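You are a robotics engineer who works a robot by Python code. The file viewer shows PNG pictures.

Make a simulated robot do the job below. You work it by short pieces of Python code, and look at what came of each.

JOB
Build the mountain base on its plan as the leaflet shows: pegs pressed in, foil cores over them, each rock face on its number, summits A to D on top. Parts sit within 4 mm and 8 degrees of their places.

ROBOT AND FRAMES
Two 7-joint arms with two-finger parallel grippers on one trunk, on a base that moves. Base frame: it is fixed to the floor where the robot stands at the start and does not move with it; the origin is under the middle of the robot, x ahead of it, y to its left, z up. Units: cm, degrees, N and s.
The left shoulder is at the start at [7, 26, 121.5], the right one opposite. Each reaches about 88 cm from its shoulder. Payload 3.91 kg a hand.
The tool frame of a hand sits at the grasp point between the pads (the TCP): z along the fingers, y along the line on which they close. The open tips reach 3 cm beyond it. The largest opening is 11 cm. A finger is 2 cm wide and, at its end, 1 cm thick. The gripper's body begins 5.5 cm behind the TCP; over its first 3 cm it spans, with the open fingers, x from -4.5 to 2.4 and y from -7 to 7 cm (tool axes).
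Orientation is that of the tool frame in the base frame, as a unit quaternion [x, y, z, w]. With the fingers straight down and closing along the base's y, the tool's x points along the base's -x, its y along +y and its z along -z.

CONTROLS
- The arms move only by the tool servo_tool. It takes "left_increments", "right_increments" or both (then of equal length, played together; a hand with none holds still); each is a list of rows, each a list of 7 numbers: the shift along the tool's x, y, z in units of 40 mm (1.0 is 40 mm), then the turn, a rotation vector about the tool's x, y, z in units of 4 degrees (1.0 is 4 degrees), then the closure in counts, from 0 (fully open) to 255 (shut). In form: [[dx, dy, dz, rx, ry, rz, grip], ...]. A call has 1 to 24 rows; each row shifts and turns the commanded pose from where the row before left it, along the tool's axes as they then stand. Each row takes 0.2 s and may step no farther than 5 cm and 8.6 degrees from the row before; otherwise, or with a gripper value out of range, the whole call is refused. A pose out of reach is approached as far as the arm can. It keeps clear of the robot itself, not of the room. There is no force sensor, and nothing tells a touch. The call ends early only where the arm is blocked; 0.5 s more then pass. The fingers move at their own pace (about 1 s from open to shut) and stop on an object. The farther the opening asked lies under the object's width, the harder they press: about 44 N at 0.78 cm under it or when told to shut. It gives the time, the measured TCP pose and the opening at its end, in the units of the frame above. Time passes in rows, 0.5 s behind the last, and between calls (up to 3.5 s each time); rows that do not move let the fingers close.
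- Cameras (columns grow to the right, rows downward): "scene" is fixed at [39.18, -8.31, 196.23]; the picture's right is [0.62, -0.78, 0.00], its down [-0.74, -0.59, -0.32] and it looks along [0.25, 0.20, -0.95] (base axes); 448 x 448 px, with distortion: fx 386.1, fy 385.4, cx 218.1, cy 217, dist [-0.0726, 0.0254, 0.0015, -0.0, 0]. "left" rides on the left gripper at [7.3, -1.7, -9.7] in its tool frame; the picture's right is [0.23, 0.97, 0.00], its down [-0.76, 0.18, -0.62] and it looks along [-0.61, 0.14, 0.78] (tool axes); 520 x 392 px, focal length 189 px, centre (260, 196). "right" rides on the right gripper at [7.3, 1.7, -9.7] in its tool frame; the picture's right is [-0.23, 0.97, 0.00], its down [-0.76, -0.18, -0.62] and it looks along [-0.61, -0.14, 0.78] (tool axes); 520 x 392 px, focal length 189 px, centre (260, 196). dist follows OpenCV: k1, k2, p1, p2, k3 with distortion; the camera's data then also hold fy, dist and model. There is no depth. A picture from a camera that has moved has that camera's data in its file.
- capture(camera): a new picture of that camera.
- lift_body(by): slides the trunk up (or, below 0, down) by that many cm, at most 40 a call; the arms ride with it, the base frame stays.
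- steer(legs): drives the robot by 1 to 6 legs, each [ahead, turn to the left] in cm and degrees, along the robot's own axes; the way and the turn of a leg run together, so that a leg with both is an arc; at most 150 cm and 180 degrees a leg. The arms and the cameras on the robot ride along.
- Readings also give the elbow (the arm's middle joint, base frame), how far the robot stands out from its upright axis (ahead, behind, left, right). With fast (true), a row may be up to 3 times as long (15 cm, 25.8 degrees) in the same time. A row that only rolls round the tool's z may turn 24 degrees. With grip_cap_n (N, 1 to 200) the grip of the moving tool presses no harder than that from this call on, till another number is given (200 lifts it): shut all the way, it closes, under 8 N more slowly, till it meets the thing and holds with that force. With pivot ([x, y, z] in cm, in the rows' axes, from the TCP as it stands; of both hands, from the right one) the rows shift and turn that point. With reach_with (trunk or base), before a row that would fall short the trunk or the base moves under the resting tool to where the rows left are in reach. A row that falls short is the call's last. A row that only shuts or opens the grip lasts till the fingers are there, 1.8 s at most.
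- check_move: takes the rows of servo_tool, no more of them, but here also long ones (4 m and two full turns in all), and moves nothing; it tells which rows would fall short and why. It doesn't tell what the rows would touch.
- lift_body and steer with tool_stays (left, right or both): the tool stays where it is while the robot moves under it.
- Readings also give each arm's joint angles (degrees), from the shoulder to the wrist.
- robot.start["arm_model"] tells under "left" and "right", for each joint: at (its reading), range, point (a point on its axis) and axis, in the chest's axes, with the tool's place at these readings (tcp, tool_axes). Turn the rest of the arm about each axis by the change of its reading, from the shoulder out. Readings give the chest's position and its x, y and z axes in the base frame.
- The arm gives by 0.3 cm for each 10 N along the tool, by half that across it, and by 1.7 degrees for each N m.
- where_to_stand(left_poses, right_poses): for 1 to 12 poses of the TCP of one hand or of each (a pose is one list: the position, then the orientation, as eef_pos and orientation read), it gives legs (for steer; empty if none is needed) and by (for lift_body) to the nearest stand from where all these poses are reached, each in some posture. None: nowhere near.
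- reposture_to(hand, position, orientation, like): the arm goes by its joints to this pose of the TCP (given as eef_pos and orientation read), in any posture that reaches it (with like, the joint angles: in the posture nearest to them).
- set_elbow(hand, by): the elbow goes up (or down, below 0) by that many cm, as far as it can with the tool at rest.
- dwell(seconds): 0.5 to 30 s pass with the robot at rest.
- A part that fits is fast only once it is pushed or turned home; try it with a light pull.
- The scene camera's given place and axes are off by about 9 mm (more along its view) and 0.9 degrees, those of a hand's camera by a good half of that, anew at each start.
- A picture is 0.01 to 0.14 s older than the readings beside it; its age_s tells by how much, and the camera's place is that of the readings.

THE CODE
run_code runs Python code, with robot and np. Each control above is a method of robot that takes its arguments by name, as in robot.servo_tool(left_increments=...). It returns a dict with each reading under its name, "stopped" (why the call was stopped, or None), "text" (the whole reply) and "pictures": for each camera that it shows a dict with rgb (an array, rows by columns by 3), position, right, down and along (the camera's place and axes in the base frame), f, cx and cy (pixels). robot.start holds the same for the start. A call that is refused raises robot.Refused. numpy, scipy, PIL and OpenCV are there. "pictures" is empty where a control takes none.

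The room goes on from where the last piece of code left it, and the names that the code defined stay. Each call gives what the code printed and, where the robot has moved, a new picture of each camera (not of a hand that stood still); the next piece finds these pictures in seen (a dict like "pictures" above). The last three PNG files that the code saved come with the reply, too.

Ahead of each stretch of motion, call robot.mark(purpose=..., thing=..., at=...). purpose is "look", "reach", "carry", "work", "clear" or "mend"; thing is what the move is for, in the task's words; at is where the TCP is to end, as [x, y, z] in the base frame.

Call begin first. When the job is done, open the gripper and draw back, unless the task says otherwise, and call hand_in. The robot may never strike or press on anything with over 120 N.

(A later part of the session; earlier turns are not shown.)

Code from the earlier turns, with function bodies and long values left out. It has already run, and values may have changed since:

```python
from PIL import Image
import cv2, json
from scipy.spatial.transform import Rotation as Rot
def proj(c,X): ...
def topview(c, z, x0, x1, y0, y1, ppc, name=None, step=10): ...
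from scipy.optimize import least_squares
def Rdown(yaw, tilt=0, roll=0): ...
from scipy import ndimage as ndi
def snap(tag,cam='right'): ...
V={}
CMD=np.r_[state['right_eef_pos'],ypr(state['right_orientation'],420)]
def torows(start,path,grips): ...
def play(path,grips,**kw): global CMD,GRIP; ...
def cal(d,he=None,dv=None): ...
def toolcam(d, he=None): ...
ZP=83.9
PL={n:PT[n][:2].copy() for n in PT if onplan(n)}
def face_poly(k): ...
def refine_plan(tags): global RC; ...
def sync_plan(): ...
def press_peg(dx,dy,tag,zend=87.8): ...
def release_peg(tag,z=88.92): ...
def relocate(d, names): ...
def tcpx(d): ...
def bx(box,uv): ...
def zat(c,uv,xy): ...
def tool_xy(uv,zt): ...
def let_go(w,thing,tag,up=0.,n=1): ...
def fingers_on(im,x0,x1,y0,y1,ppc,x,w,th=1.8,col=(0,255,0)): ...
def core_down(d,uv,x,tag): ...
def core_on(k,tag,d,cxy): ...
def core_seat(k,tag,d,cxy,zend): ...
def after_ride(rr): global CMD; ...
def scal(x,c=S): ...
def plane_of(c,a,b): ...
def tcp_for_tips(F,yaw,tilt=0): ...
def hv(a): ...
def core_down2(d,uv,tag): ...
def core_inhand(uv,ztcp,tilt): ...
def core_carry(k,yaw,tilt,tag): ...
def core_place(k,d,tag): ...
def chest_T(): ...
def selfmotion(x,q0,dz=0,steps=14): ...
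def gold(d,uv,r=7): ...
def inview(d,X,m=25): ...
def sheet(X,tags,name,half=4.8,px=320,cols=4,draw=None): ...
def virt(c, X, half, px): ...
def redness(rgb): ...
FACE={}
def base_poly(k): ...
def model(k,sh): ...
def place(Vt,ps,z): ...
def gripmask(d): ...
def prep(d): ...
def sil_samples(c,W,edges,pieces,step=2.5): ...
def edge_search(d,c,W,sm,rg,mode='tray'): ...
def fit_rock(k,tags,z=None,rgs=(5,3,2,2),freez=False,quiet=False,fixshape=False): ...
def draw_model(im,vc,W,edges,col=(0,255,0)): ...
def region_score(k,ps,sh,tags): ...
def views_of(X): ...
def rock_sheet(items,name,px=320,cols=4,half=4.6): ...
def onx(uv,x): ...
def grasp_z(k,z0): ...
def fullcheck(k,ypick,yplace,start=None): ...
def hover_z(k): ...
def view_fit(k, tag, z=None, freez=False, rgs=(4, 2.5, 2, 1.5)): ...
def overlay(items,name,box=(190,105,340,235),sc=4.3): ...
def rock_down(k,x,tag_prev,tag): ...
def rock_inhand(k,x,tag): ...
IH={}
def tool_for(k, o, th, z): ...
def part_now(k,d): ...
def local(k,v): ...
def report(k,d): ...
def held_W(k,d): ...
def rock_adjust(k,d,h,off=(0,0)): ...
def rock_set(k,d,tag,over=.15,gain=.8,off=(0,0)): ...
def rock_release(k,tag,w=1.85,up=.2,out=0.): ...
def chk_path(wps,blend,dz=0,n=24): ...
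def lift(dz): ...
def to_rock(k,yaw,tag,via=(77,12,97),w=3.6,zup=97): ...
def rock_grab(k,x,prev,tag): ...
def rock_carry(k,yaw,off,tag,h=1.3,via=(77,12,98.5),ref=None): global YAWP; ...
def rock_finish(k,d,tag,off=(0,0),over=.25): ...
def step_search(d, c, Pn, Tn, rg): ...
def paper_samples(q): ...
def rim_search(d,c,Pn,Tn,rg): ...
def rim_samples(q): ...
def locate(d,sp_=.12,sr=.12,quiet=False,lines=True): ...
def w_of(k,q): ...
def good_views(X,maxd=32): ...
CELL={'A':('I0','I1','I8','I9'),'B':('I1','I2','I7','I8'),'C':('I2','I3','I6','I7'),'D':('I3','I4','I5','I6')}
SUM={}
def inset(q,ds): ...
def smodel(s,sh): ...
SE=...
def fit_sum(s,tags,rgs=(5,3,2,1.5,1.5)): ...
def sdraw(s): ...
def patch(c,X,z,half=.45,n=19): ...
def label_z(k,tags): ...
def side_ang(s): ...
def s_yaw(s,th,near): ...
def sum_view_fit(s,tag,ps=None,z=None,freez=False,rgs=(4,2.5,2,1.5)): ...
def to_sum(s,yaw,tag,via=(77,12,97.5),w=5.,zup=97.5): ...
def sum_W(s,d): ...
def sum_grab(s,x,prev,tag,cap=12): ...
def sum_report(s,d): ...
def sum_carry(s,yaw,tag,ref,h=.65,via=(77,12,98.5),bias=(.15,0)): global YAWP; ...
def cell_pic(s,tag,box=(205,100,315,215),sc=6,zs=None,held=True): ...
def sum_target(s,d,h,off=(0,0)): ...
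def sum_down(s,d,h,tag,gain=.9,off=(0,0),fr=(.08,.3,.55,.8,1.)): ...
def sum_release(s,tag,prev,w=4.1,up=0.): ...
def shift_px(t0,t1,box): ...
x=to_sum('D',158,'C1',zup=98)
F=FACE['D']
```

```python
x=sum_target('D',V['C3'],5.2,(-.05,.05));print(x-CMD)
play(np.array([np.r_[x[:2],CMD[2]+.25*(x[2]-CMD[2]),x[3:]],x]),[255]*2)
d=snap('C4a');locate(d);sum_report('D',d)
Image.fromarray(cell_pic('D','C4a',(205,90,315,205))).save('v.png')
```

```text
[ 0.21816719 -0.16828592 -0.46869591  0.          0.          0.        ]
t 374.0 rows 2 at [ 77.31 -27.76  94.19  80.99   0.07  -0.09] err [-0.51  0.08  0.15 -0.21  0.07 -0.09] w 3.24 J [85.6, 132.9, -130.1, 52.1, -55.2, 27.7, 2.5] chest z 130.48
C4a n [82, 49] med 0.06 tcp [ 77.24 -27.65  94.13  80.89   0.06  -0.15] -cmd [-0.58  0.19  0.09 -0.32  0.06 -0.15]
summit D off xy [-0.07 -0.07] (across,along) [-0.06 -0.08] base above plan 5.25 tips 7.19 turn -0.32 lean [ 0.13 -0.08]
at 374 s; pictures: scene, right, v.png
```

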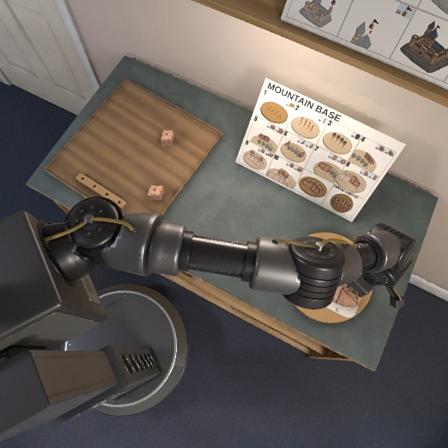

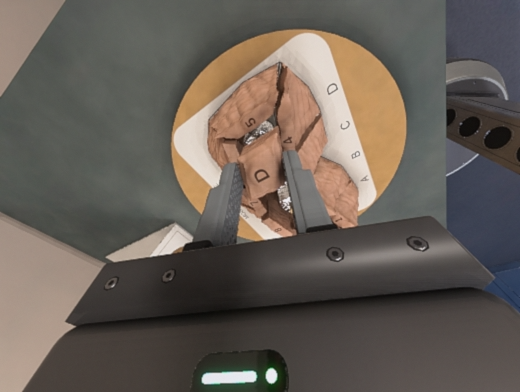

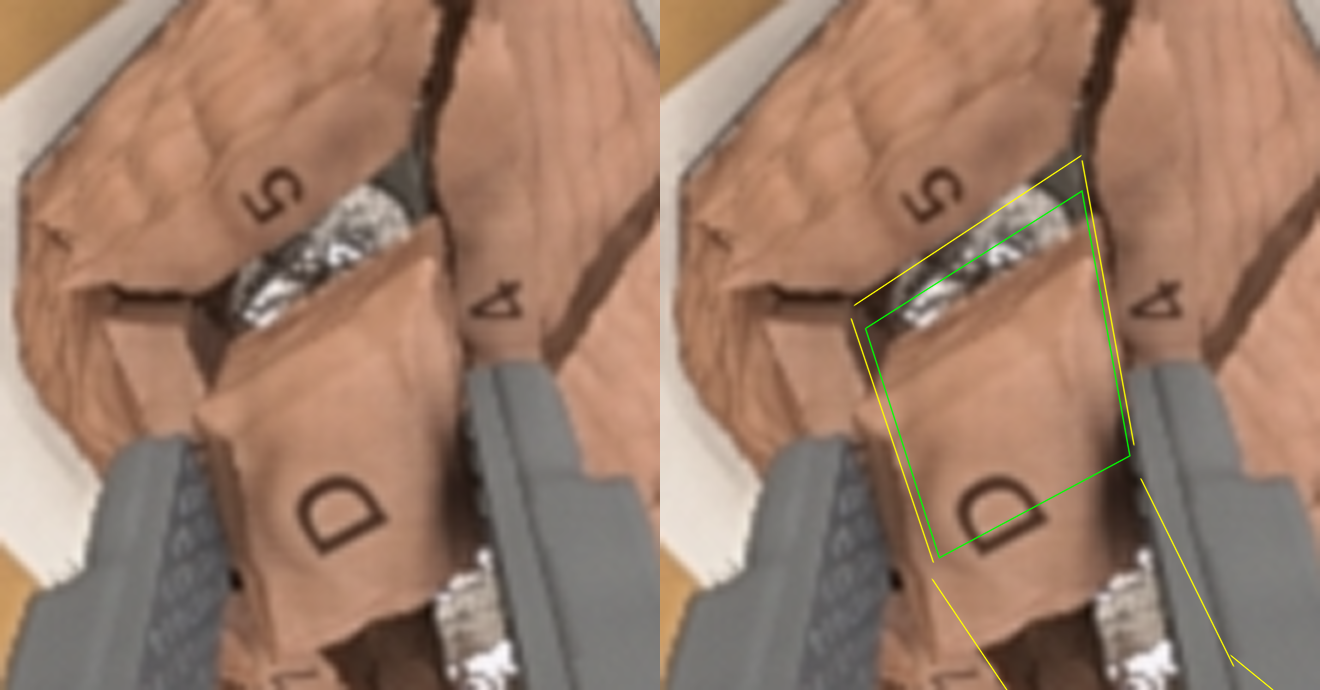

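```python
def tex_points(s,step=.07):
    Vt=smodel(s,SUM[s]['sh']);quads=[(8,9,10,11)]+[(4+i,4+(i+1)%4,8+(i+1)%4,8+i) for i in range(4)]+[(i,(i+1)%4,4+(i+1)%4,4+i) for i in range(4)]
    P=[];N=[];cen=Vt.mean(0)
    for q in quads:
        a,b,c_,d_=Vt[list(q)];n=np.cross(b-a,d_-a);n/=np.linalg.norm(n);n*=np.sign(n@(a-cen))
        nu=int(np.linalg.norm(b-a)/step);nv=max(2,int(np.linalg.norm(d_-a)/step))
        for u in (np.arange(nu)+.5)/nu:
            for v in (np.arange(nv)+.5)/nv: P.append((1-v)*((1-u)*a+u*b)+v*((1-u)*d_+u*c_));N.append(n)
    return np.array(P),np.array(N)
def hp(d):
    g=d['lum'];return cv2.GaussianBlur(g,(0,0),.6)-cv2.GaussianBlur(g,(0,0),3.)
def inhand_change(s,t0,t1,ih0,x0=np.zeros(6),piv=np.array([0,0,2.8])):
    tc=toolcam(None);P,N=tex_points(s);pt,Rr=ih0;X=P@Rr.T+pt;Nn=N@Rr.T
    v=tc['position']-X;v/=np.linalg.norm(v,axis=1)[:,None];X=X[(v*Nn).sum(1)>.2]
    prep(V[t0]);prep(V[t1]);uv=proj(tc,X);I0=ndi.map_coordinates(hp(V[t0]),[uv[:,1],uv[:,0]],order=1);G=hp(V[t1])
    def f(y):
        Y=(X-piv)@Rot.from_rotvec(np.radians(y[3:])).as_matrix().T+piv+y[:3];uv=proj(tc,Y)
        return np.r_[y[:3]/[.15,.05,.12]*3,y[5]/.5,(ndi.map_coordinates(G,[uv[:,1],uv[:,0]],order=3,prefilter=True)-I0)/.05]
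    r=least_squares(f,x0,loss='soft_l1',diff_step=None,x_scale=[.05]*3+[1]*3);y=r.x;Rm=Rot.from_rotvec(np.radians(y[3:])).as_matrix()
    print('change',y.round(2),'cost',round(r.cost,1),'from',round(.5*np.sum(2*(np.sqrt(1+f(np.zeros(6))**2)-1)),1))
    return (Rm@(pt-piv)+piv+y[:3],Rm@Rr)
IH0=IH['D']
for x0 in([0,0,0,0,0,0],[0,0,0,-4,-8,0],[0,0,0,4,-8,0]): ih=inhand_change('D','C3','C4a',IH0,np.array(x0,float)+1e-3)
IH['D']=ih;sum_report('D',V['C4a']);W=sum_W('D',V['C4a']);print(W[:4].round(2));print([PL[n].round(2) for n in CELL['D']])
overlay([('C4a',None,None),('C4a',W,SE)],'v.png',(205,90,315,205),6)
overlay([('A5',None,None),('C3',None,None),('C4a',None,None)],'v2.png',(270,70,370,235),4.2)
```

```text
change [ -0.11  -0.01   0.06  -1.13 -10.25   0.06] cost 1504.0 from 4028.4
change [-0.05  0.   -0.02 -3.84 -8.96 -0.04] cost 1432.0 from 4028.4
change [ -0.13  -0.02   0.09   0.27 -11.48   0.57] cost 1592.5 from 4028.4
summit D off xy [0.05 0.47] (across,along) [-0.02  0.47] base above plan 5.2 tips 7.19 turn -1.27 lean [ -1.99 -11.29]
[[ 75.96 -25.51  89.48]
 [ 75.35 -29.24  88.71]
 [ 78.63 -28.69  88.93]
 [ 79.25 -24.96  89.7 ]]
[array([ 75.77, -25.82]), array([ 75.14, -30.  ]), array([ 78.74, -29.3 ]), array([ 79.36, -25.15])]
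at 374 s; pictures: v.png, v2.png
```

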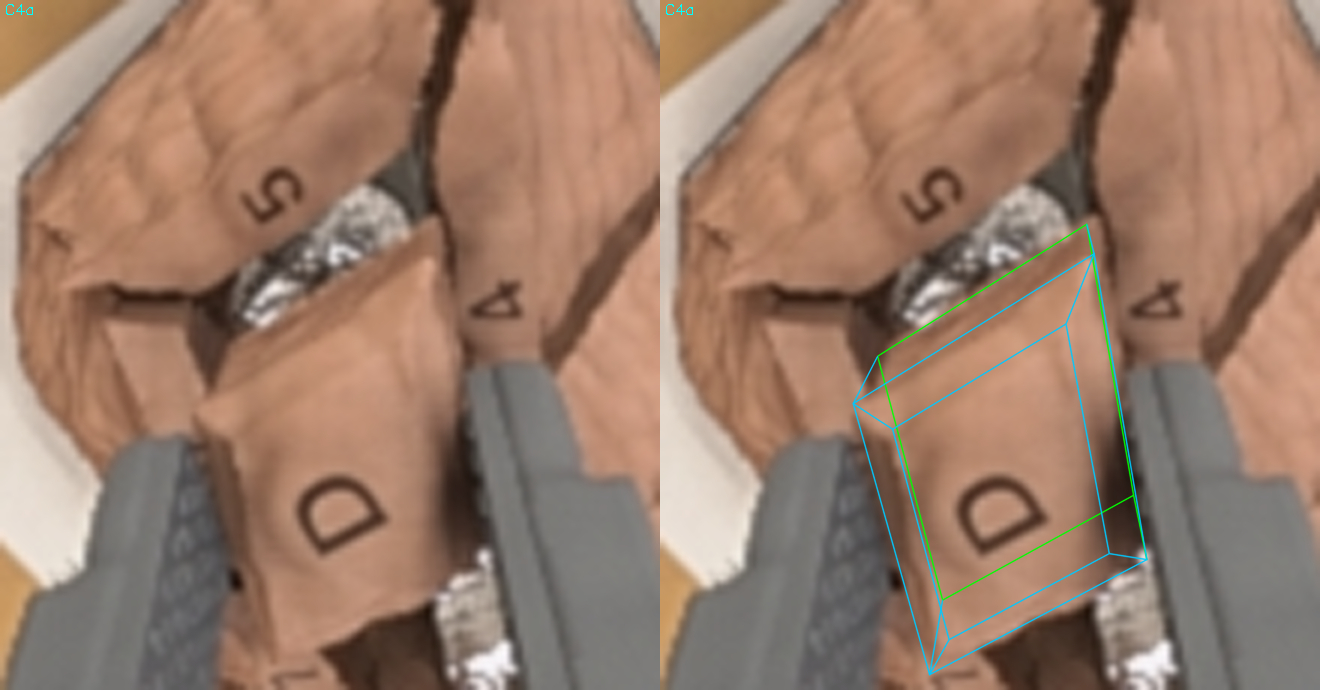

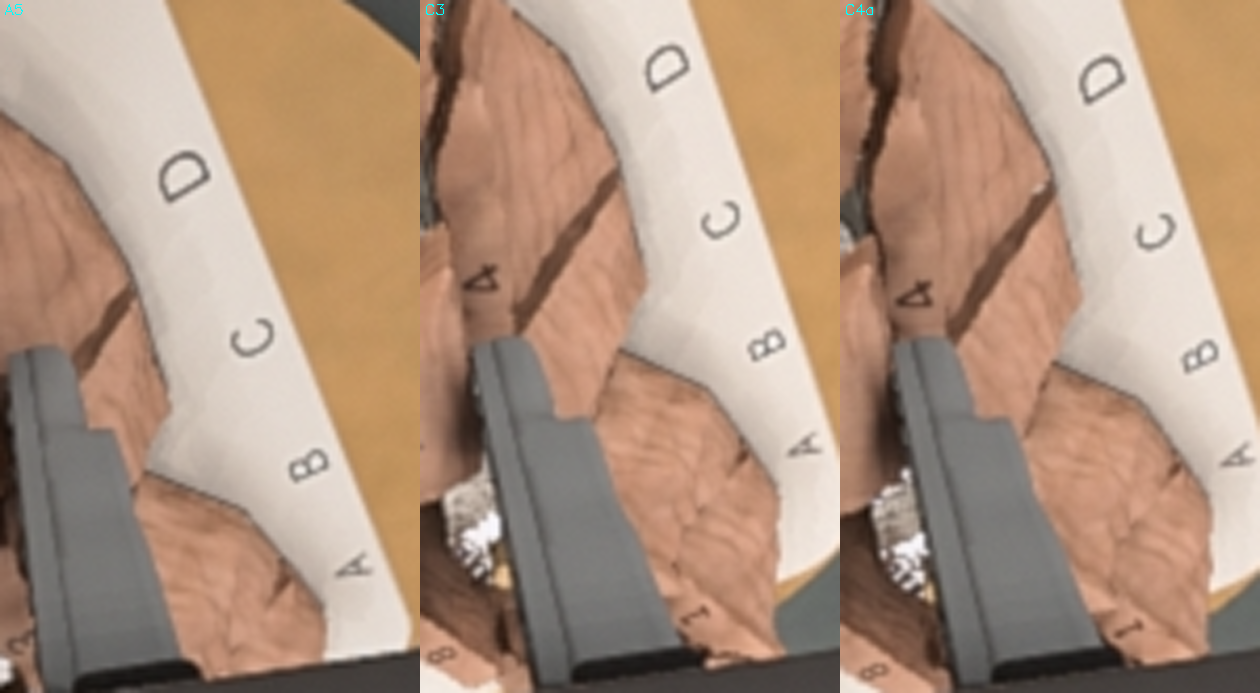

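```python
def plan_view(tag,z=ZP,box=(68.5,84,-34,-17),ppc=42):
    im=topview(cal(V[tag]),z,*box,ppc,step=0).copy();x0,x1,y0,y1=box
    cv2.putText(im,tag,(4,14),0,.5,(0,255,255),1);return im
Image.fromarray(np.hstack([plan_view(t,box=(68.5,77,-31,-19),ppc=55) for t in('C3','C4a')])).save('v.png')
def ecc_world(t0,t1,X,z,half=.8,ppc=30):
    b=(X[0]-half,X[0]+half,X[1]-half,X[1]+half);B=(b[0]-.5,b[1]+.5,b[2]-.5,b[3]+.5)
    a=cv2.cvtColor(topview(cal(V[t0]),z,*b,ppc,step=0),cv2.COLOR_RGB2GRAY).astype(np.float32);c_=cv2.cvtColor(topview(cal(V[t1]),z,*B,ppc,step=0),cv2.COLOR_RGB2GRAY).astype(np.float32)
    Wm=np.array([[1,0,.5*ppc],[0,1,.5*ppc]],np.float32);cc,Wm=cv2.findTransformECC(a,c_,Wm,cv2.MOTION_TRANSLATION,(3,80,1e-5),None,1)
    return (-(Wm[::-1,2]-.5*ppc)/ppc).round(2),round(cc,2)
for nm,X,z in(('3 outer corner at 4',w_of(3,FACE[3]['poly'][3])[0],.3),('3 outer mid',w_of(3,FACE[3]['poly'][2])[0],.3),('2 outer',w_of(2,FACE[2]['poly'][2])[0],.3),('4 label',FACE[4]['o'],4.68),('5 label',FACE[5]['o'],4.45),('4 outer',w_of(4,FACE[4]['poly'][2])[0],.3),('6 end',FACE[6]['o']+[0,-1.6],4.9),('7 label',FACE[7]['o'],5.38)):
    try: print(nm,ecc_world('C3','C4a',X,ZP+z,.7))
    except Exception as e: print(nm,'no match')
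```

```text
3 outer corner at 4 (array([0.  , 0.06], dtype=float32), 0.99)
3 outer mid (array([0.  , 0.08], dtype=float32), 0.99)
2 outer (array([0.01, 0.01], dtype=float32), 0.99)
4 label (array([ 0.1 , -0.03], dtype=float32), 0.79)
5 label (array([ 0.  , -0.01], dtype=float32), 0.94)
4 outer (array([-0.01,  0.03], dtype=float32), 0.98)
6 end (array([ 0.01, -0.02], dtype=float32), 0.96)
7 label (array([ 0.02, -0.04], dtype=float32), 0.81)
at 374 s; pictures: v.png
```

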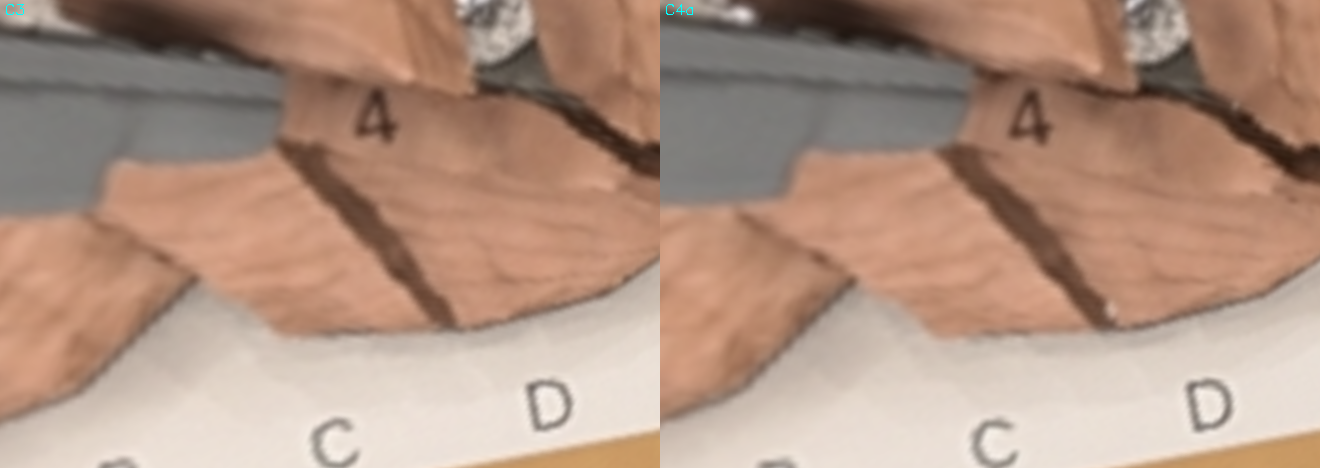

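```python
def ih_moved(ih0,y,piv=np.array([0,0,2.8])):
    Rm=Rot.from_rotvec(np.radians(y[3:])).as_matrix();return (Rm@(ih0[0]-piv)+piv+np.array(y[:3]),Rm@ih0[1])
IH['D']=ih_moved(IH0,np.array([-.08,0,.02,0,-9.8,0]));YAWP=81.5
x=sum_target('D',V['C4a'],6.05,(0.,0.));print(x.round(2),(x-CMD).round(2))
up=CMD+[0,0,.55,0,0,0];path=np.array([CMD+[0,0,.25,0,0,0],up,up+(x-up)*.35+[0,0,.1,0,0,0],up+(x-up)*.7+[0,0,.05,0,0,0],x])
print(robot.check_move(right_increments=torows(CMD,np.r_[path,[x-[0,0,1.5,0,0,0]],[x-[0,0,3,0,0,0]]],[255]*7))['text'])
for q in path:
    Rt=Rdown(*q[3:]);o=q[:3]+(tcpx(V['C4a'])-CMD)[:3];pt,Rr=IH['D'];Wb=smodel('D',SUM['D']['sh'])[:4]@(Rt@Rr).T+o+Rt@pt;print((Wb[:,2]-ZP).round(2),(Wb[:,:2].mean(0)-FACE['D']['o']).round(2))
```

```text
[ 77.96 -27.37  94.84  81.52  -9.86   0.  ] [ 0.14  0.47  0.8   0.32 -9.86  0.  ]
every row is in reach
[5.74 5.08 5.27 5.93] [0.   0.36]
[6.04 5.38 5.57 6.23] [0.   0.36]
[6.13 5.7  5.82 6.25] [0.01 0.23]
[6.08 5.89 5.94 6.14] [0.01 0.1 ]
[6.05 6.05 6.05 6.05] [ 0.01 -0.01]
at 374 s; pictures: scene
```

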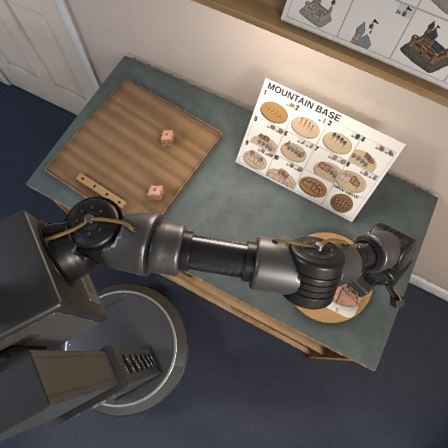

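```python
robot.mark(purpose='mend',thing='summit D',at=[float(v) for v in x[:3]])
play(path,[255]*len(path))
d=snap('C4b');locate(d)
for x0 in([-.08,0,0,0,-9.8,0],[-.05,0,0,-3.8,-9,0]): ih=inhand_change('D','C3','C4b',IH0,np.array(x0,float)+1e-3)
sum_report('D',d)
Image.fromarray(cell_pic('D','C4b',(205,90,315,205))).save('v.png')
overlay([('C4a',None,None),('C4b',sum_W('D',d),SE)],'v2.png',(215,105,305,205),7)
```

```text
t 375.5 rows 5 at [ 77.7  -27.34  94.8   80.99  -9.87  -0.28] err [-0.26  0.03 -0.04 -0.53 -0.   -0.28] w 3.24 J [81.9, 133.9, -125.7, 63.3, -55.8, 13.0, 10.0] chest z 130.6
C4b n [68, 64] med 0.06 tcp [ 77.57 -27.18  94.74  80.93  -9.83  -0.38] -cmd [-0.39  0.19 -0.09 -0.59  0.03 -0.38]
change [ -0.13  -0.02   0.04  -0.6  -13.93   0.14] cost 1788.5 from 4869.2
change [ -0.11  -0.01   0.02  -3.06 -12.73   0.15] cost 1766.8 from 4869.2
summit D off xy [0.17 0.  ] (across,along) [0.17 0.03] base above plan 5.87 tips 7.81 turn -0.33 lean [ 0.38 -0.03]
at 376 s; pictures: scene, right, v.png, v2.png
```

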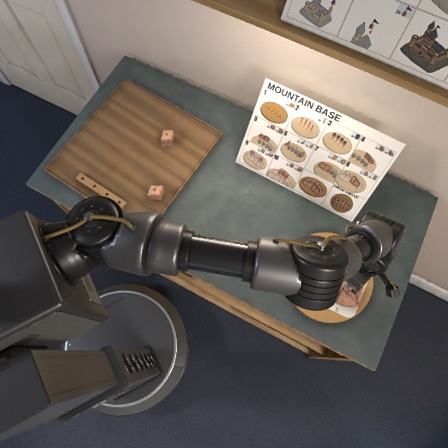

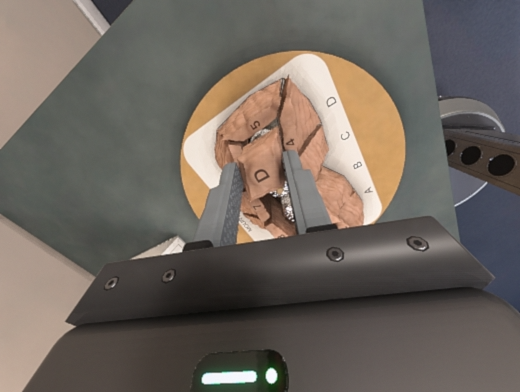

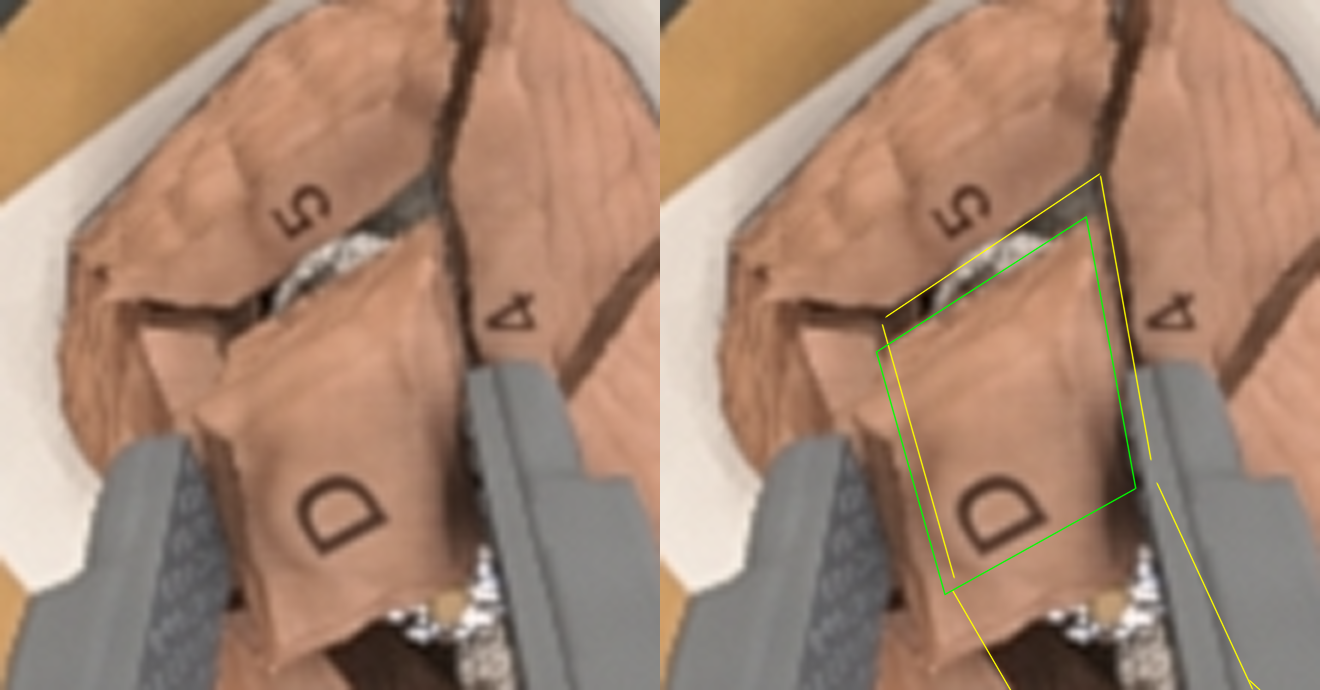

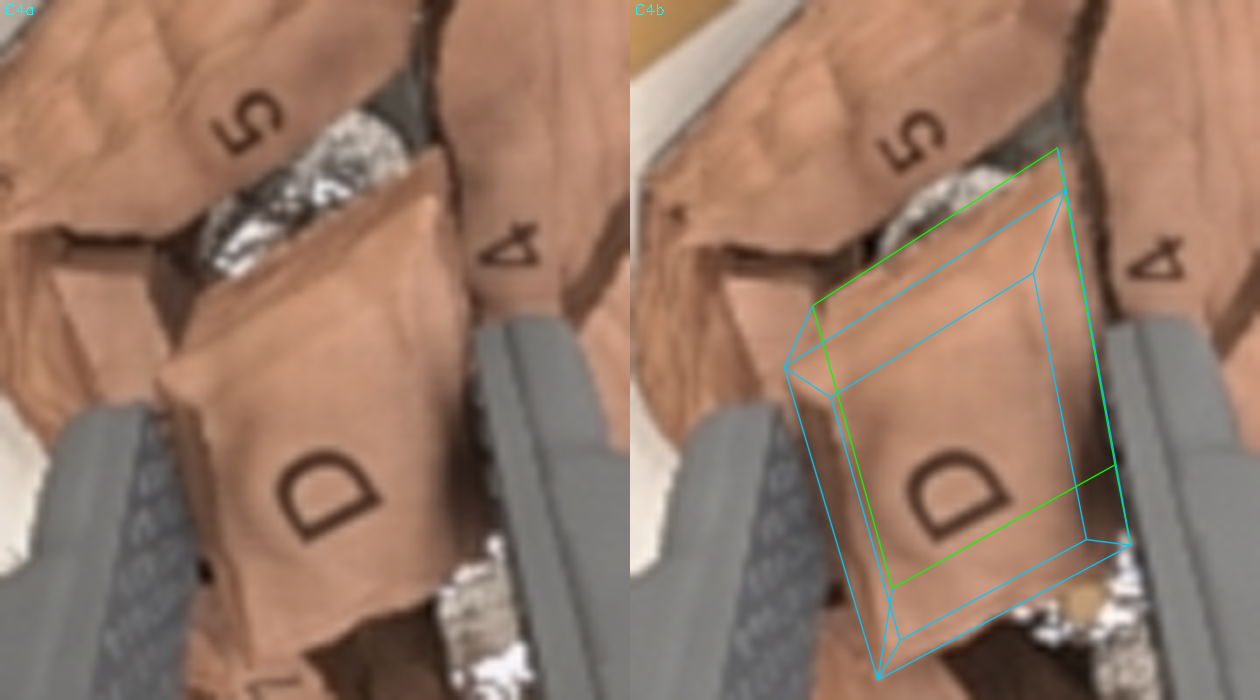

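```python
def zoom(tags,box,sc,name,gain=1.):
    ims=[]
    for t in tags:
        x0,y0,x1,y1=box;im=V[t]['rgb'][y0:y1,x0:x1].astype(np.float32);im=(im-im.mean())*gain+128
        im=cv2.resize(np.clip(im,0,255).astype(np.uint8),None,fx=sc,fy=sc,interpolation=cv2.INTER_LANCZOS4)
        for u in range(x0+(-x0)%10,x1,10):
            xx=int((u-x0+.5)*sc);cv2.line(im,(xx,0),(xx,8),(0,255,255),1);cv2.putText(im,str(u),(xx-12,20),0,.4,(0,255,255),1)
        for v in range(y0+(-y0)%10,y1,10):
            yy=int((v-y0+.5)*sc);cv2.line(im,(0,yy),(8,yy),(0,255,255),1);cv2.putText(im,str(v),(10,yy+4),0,.4,(0,255,255),1)
        ims.append(im)
    Image.fromarray(np.hstack(ims)).save(name)
zoom(['C2c','C4a'],(228,112,294,208),10,'v.png',1.7);zoom(['C3','C4b'],(228,112,294,208),10,'v2.png',1.7)
```

```text
at 376 s; pictures: v.png, v2.png
```

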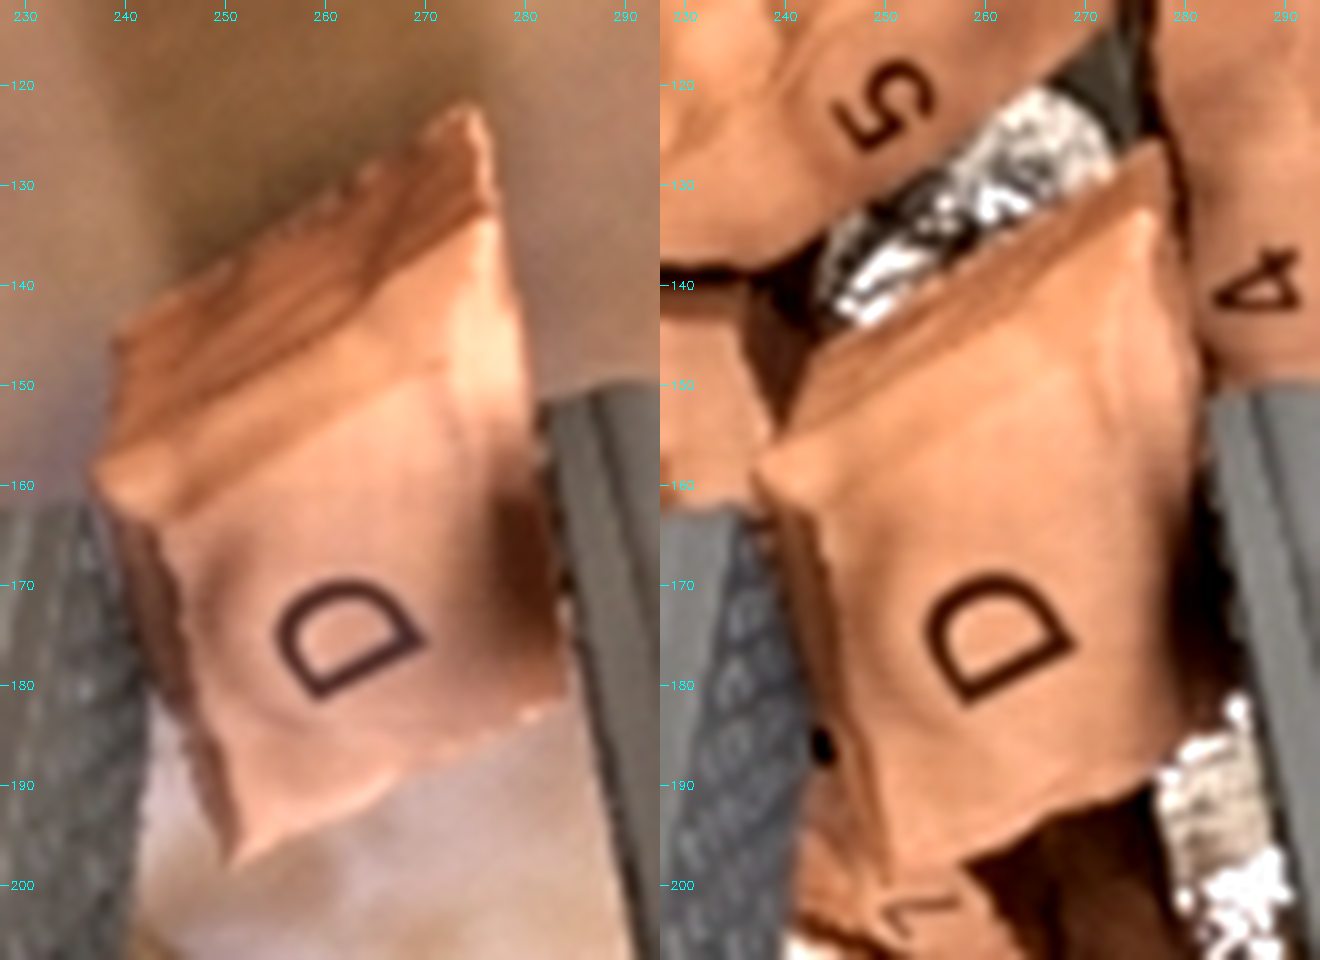

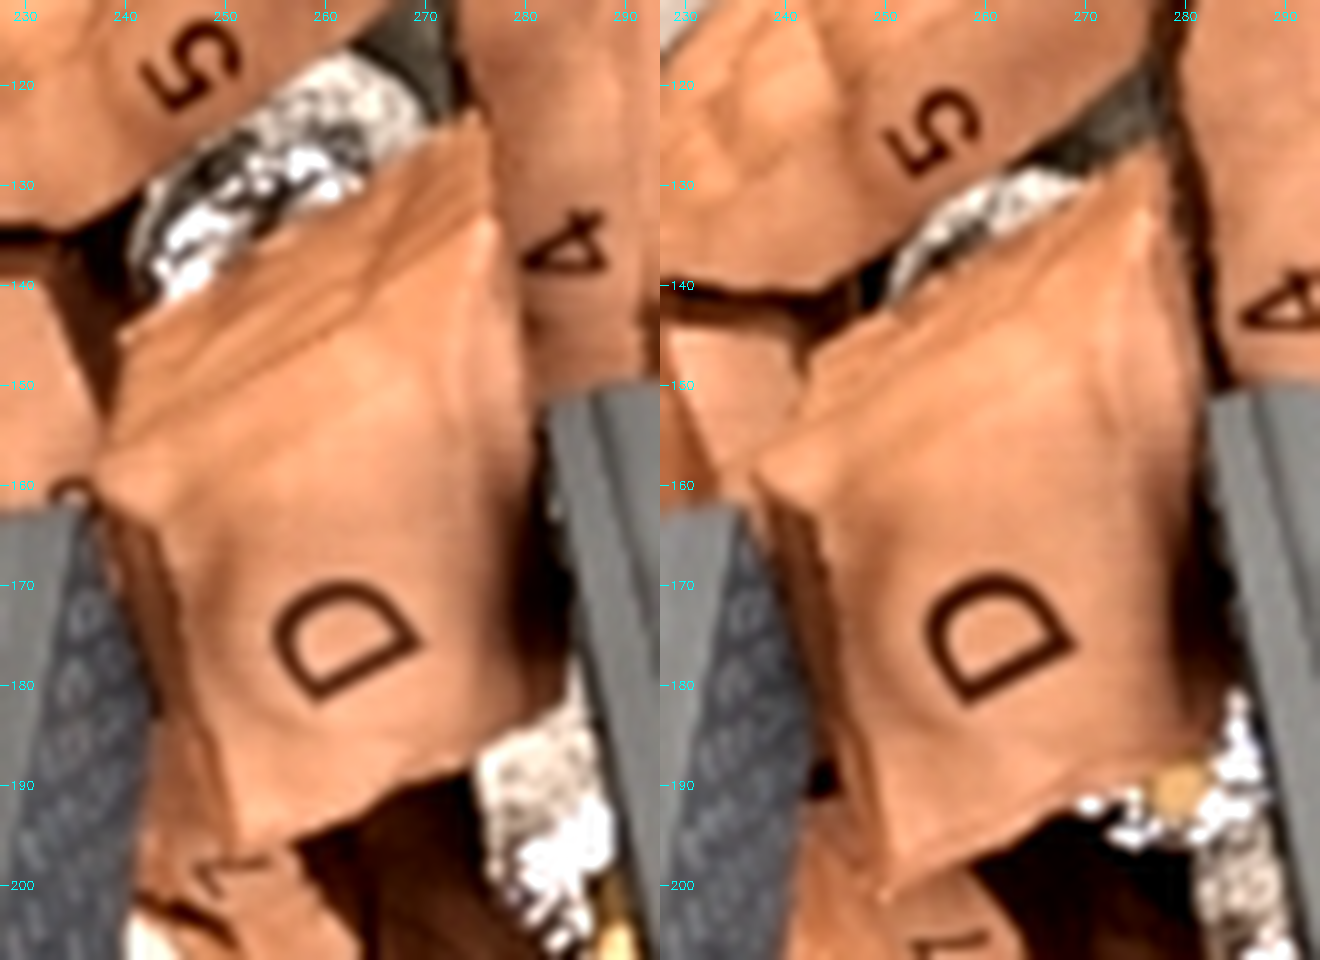

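```python
tc=toolcam(None);Vt=smodel('D',SUM['D']['sh']);X0=Vt@IH0[1].T+IH0[0];print(proj(tc,X0).round(1))
def px(u,v): return np.array([228+u/10-.5,112+v/10-.5])
def on_tool_z(uv,z):
    r=(uv[0]-tc['cx'])/tc['f']*tc['right']+(uv[1]-tc['cy'])/tc['f']*tc['down']+tc['along'];return tc['position']+r*(z-tc['position'][2])/r[2]
zb=IH0[0][2]
pts=[((118,335),0,(3.4,2.0)),((472,108),0,(2.6,3.4)),((92,468),2.3,(.3,0)),((490,220),2.3,(-.5,-.8)),((232,870),2.3,(-1.,3.2)),((320,700),2.65,(-1.2,.5)),((425,643),2.65,(-1.,.2)),((345,578),2.65,(-1.,-.6)),((160,525),2.65,(-.5,-1.3)),((380,795),2.55,(-.7,2.2))]
X=np.array([on_tool_z(px(*a),zb-h) for a,h,_ in pts]);U=proj(tc,X)+np.array([p_[2] for p_ in pts]);piv=np.array([0,0,2.8])
def f(y):
    Y=(X-piv)@Rot.from_rotvec(np.radians(y[3:])).as_matrix().T+piv+y[:3];return np.r_[y[:3]/[.2,.04,.15],y[3]/4,y[5]/.7,((proj(tc,Y)-U)/.4).ravel()]
r=least_squares(f,np.zeros(6)+1e-3);print(r.x.round(2),np.sqrt(np.diag(np.linalg.inv(r.jac.T@r.jac))).round(2),(r.fun[5:]*.4).reshape(-1,2).round(1).tolist())
IH['D']=ih_moved(IH0,r.x);sum_report('D',V['C4b'])
overlay([('C4b',None,None),('C4b',sum_W('D',V['C4b']),SE)],'v.png',(215,105,305,205),7)
```

```text
[[282.8 165.5]
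 [274.8 121.3]
 [238.8 144.2]
 [251.1 182.5]
 [285.7 180.7]
 [277.1 132.9]
 [235.9 158. ]
 [250.1 198.5]
 [279.6 180.8]
 [272.4 145.5]
 [243.  162.8]
 [253.3 194.1]]
[-0.02 -0.01 -0.09 -4.12 -8.38 -0.1 ] [0.03 0.01 0.05 0.56 0.56 0.31] [[-0.3, 0.6], [-0.1, 0.1], [-0.2, -1.2], [-0.0, 0.0], [0.4, -0.7], [0.3, 0.2], [0.2, 0.5], [0.1, 0.4], [-0.2, -0.0], [-0.0, -0.0]]
summit D off xy [ 0.02 -0.07] (across,along) [ 0.03 -0.06] base above plan 6.0 tips 7.81 turn -0.58 lean [4.65 0.71]
at 376 s; pictures: v.png
```

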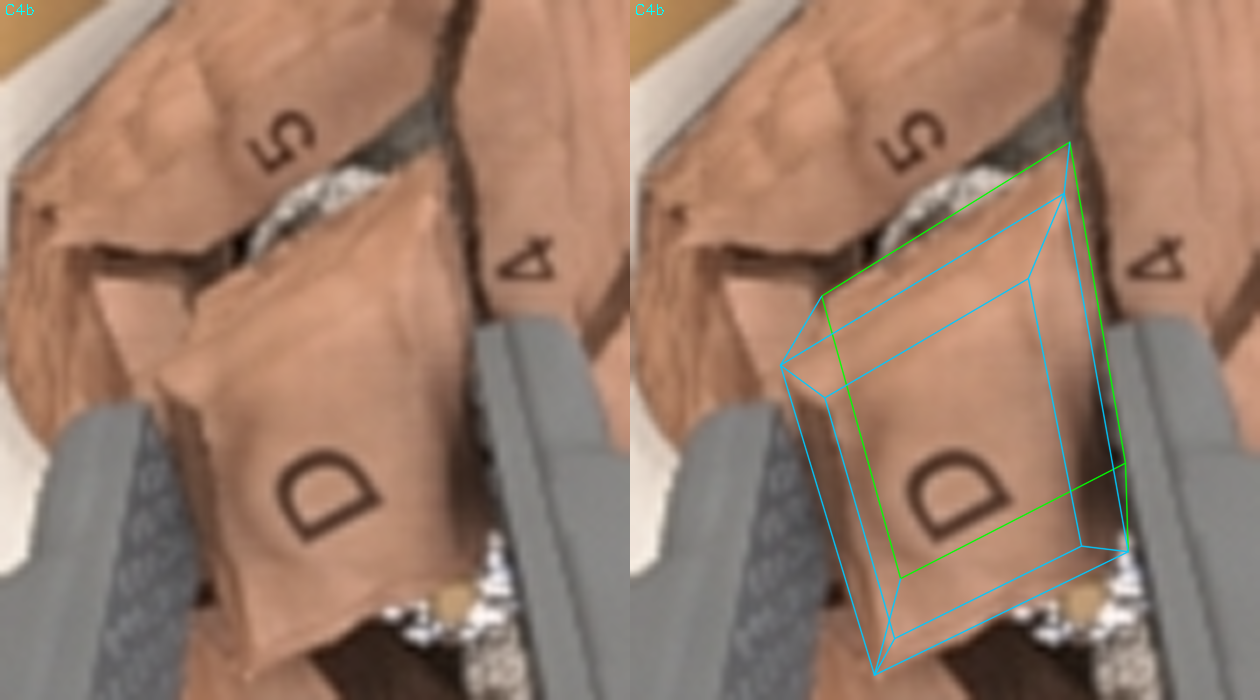

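```python
IH['D']=ih_moved(IH0,np.array([-.03,-.01,-.06,-3.9,-8.8,0]));IH1=IH['D']
x=sum_target('D',V['C4b'],5.95,(-.02,0.));print(x.round(2),(x-CMD).round(2))
robot.mark(purpose='carry',thing='summit D',at=[float(x[0]),float(x[1]),float(x[2]-2.7)])
play(np.array([(CMD+x)/2,x]),[255]*2)
d=snap('C4c');locate(d);sum_report('D',d);print(shift_px('C4b','C4c',(251,165,273,185)))
Image.fromarray(cell_pic('D','C4c',(205,90,315,205))).save('v.png')
```

```text
[ 77.54 -27.36  94.83  81.52  -8.82   4.31] [-0.42  0.02 -0.01  0.    1.04  4.31]
t 376.4 rows 2 at [ 77.22 -27.2   94.73  81.29  -8.97   4.11] err [-0.32  0.16 -0.1  -0.23 -0.15 -0.21] w 3.24 J [82.2, 138.5, -123.7, 68.6, -52.3, 9.3, 10.0] chest z 130.6
C4c n [71, 63] med 0.06 tcp [ 77.02 -27.15  94.7   81.18  -9.01   3.99] -cmd [-0.52  0.2  -0.13 -0.34 -0.19 -0.32]
summit D off xy [-0.15 -0.01] (across,along) [-0.14 -0.03] base above plan 5.92 tips 7.77 turn 0.29 lean [-0.03  0.23]
(array([ 0.02, -0.02]), 0.999)
at 376 s; pictures: scene, right, v.png
```

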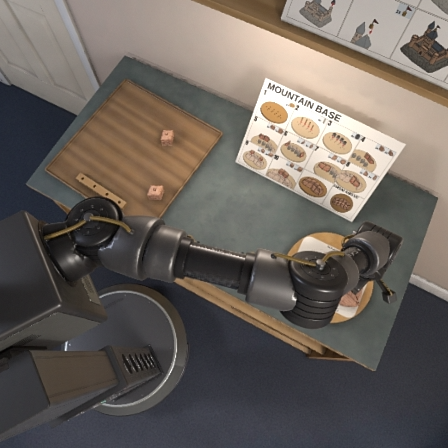

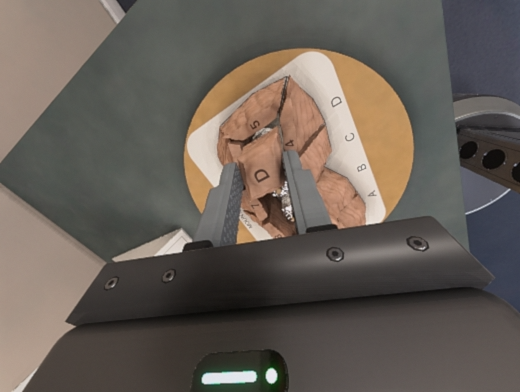

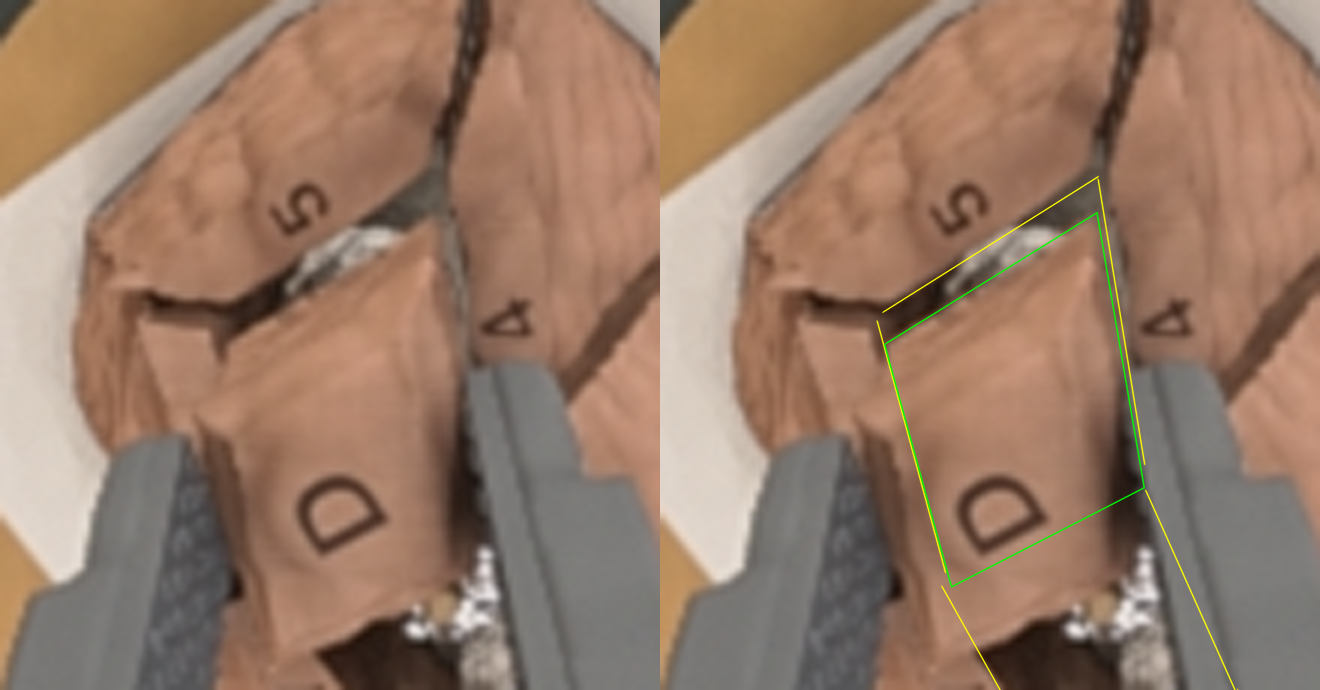

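```python
x=sum_target('D',V['C4c'],5.9,(0.01,-.02));print((x-CMD).round(2))
play(np.array([x]),[255])
d=snap('C4d');locate(d);sum_report('D',d);print(shift_px('C4b','C4d',(251,165,273,185)))
Image.fromarray(cell_pic('D','C4d',(205,90,315,205))).save('v.png')
```

```text
[ 0.16 -0.   -0.02  0.    0.    0.  ]
t 377.1 rows 1 at [ 77.44 -27.3   94.63  81.22  -8.54   4.32] err [-0.26  0.06 -0.18 -0.3   0.28  0.01] w 3.24 J [82.5, 138.4, -123.8, 68.0, -52.1, 9.7, 9.7] chest z 130.35
C4d n [72, 62] med 0.06 tcp [ 77.3  -27.21  94.59  81.09  -8.64   4.21] -cmd [-0.4   0.15 -0.22 -0.43  0.19 -0.1 ]
summit D off xy [ 0.16 -0.04] (across,along) [ 0.16 -0.02] base above plan 5.8 tips 7.66 turn 0.23 lean [-0.3  -0.11]
(array([-0.01, -0.01]), 0.999)
at 377 s; pictures: scene, v.png
```

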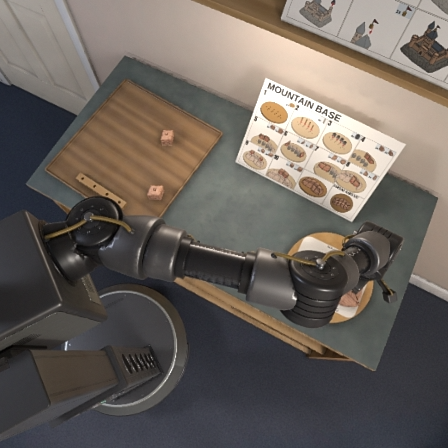

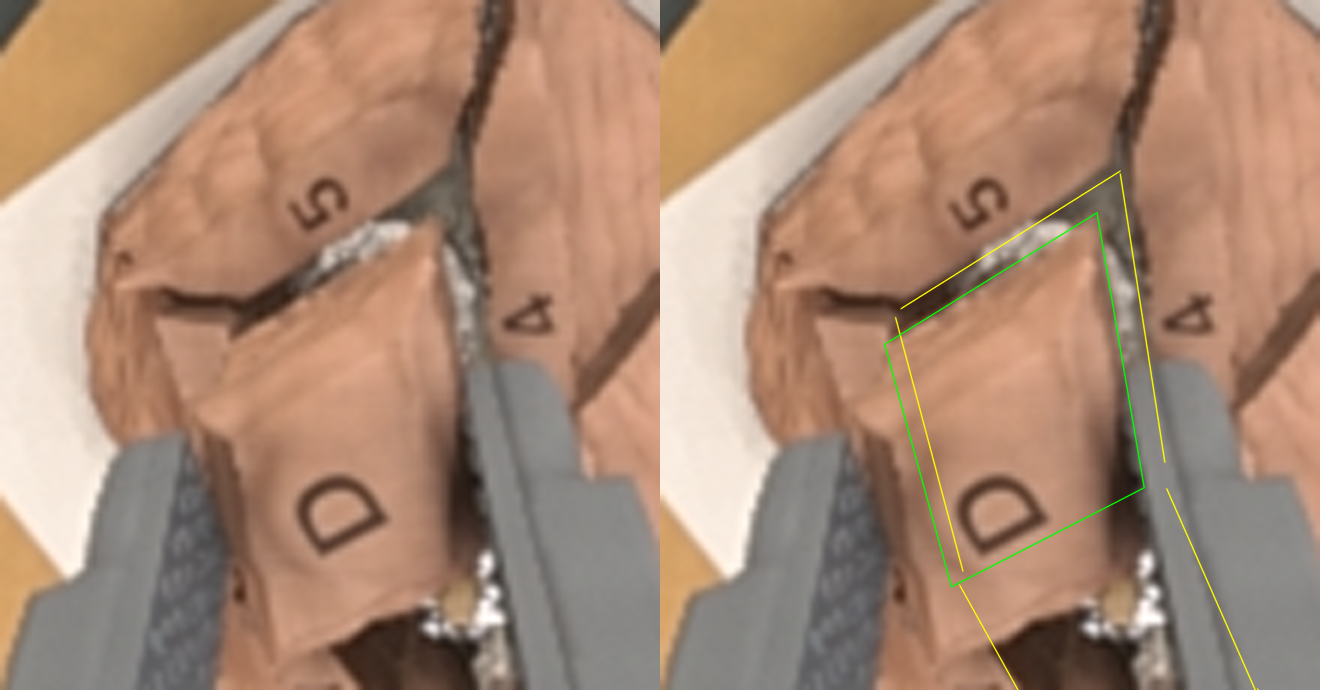

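```python
x=sum_target('D',V['C4d'],5.55,(0.03,-.03));print((x-CMD).round(2))
play(np.array([(CMD+x)/2,x]),[255]*2)
d=snap('C4e');locate(d);sum_report('D',d);print(shift_px('C4b','C4e',(251,165,273,185)))
Image.fromarray(cell_pic('D','C4e',(205,90,315,205))).save('v.png')
```

```text
[-0.12  0.02 -0.25  0.    0.    0.  ]
t 377.7 rows 2 at [ 77.3  -27.29  94.27  81.22  -8.54   4.32] err [-0.27  0.06 -0.29 -0.3   0.28  0.01] w 3.24 J [82.8, 138.5, -124.1, 68.1, -51.9, 9.5, 9.7] chest z 130.35
C4e n [73, 63] med 0.06 tcp [ 77.18 -27.21  94.36  81.1   -8.64   4.23] -cmd [-0.4   0.14 -0.19 -0.42  0.18 -0.08]
summit D off xy [ 0.04 -0.04] (across,along) [ 0.04 -0.04] base above plan 5.58 tips 7.43 turn 0.24 lean [-0.32 -0.1 ]
(array([-0.01, -0.02]), 0.999)
at 378 s; pictures: scene, v.png
```

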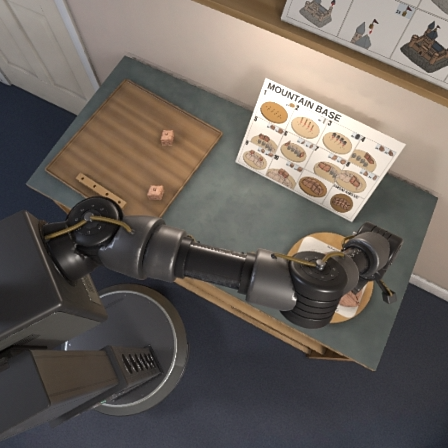

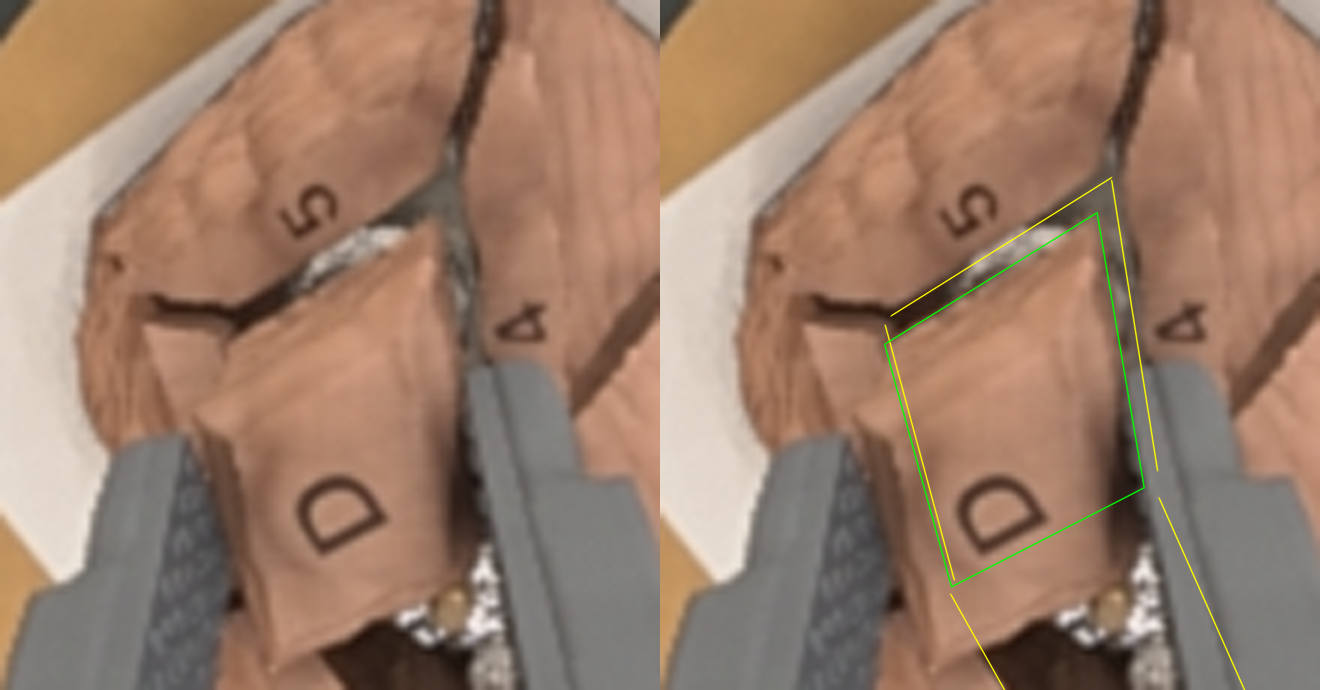

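```python
d=sum_down('D',V['C4e'],4.55,'C4f',off=(-.02,0.),fr=(.15,.45,.75,1.));print(shift_px('C4b','C4f',(251,165,273,185)))
Image.fromarray(cell_pic('D','C4f',(205,90,315,205))).save('v.png')
```

```text
move [-0.05  0.04 -1.03  0.    0.    0.  ]
t 378.8 rows 4 at [ 77.3  -27.24  93.41  81.21  -8.7    4.34] err [-0.22  0.07 -0.12 -0.31  0.12  0.02] w 3.24 J [84.1, 138.2, -125.4, 67.4, -51.4, 9.0, 9.5] chest z 130.35
C4f n [71, 61] med 0.05 tcp [ 77.12 -27.18  93.45  81.08  -8.67   4.27] -cmd [-0.4   0.13 -0.08 -0.43  0.15 -0.04]
summit D off xy [-0.02 -0.01] (across,along) [-0.02 -0.02] base above plan 4.66 tips 6.52 turn 0.23 lean [-0.35 -0.07]
(array([ 0.  , -0.02]), 0.998)
at 379 s; pictures: scene, right, v.png
```

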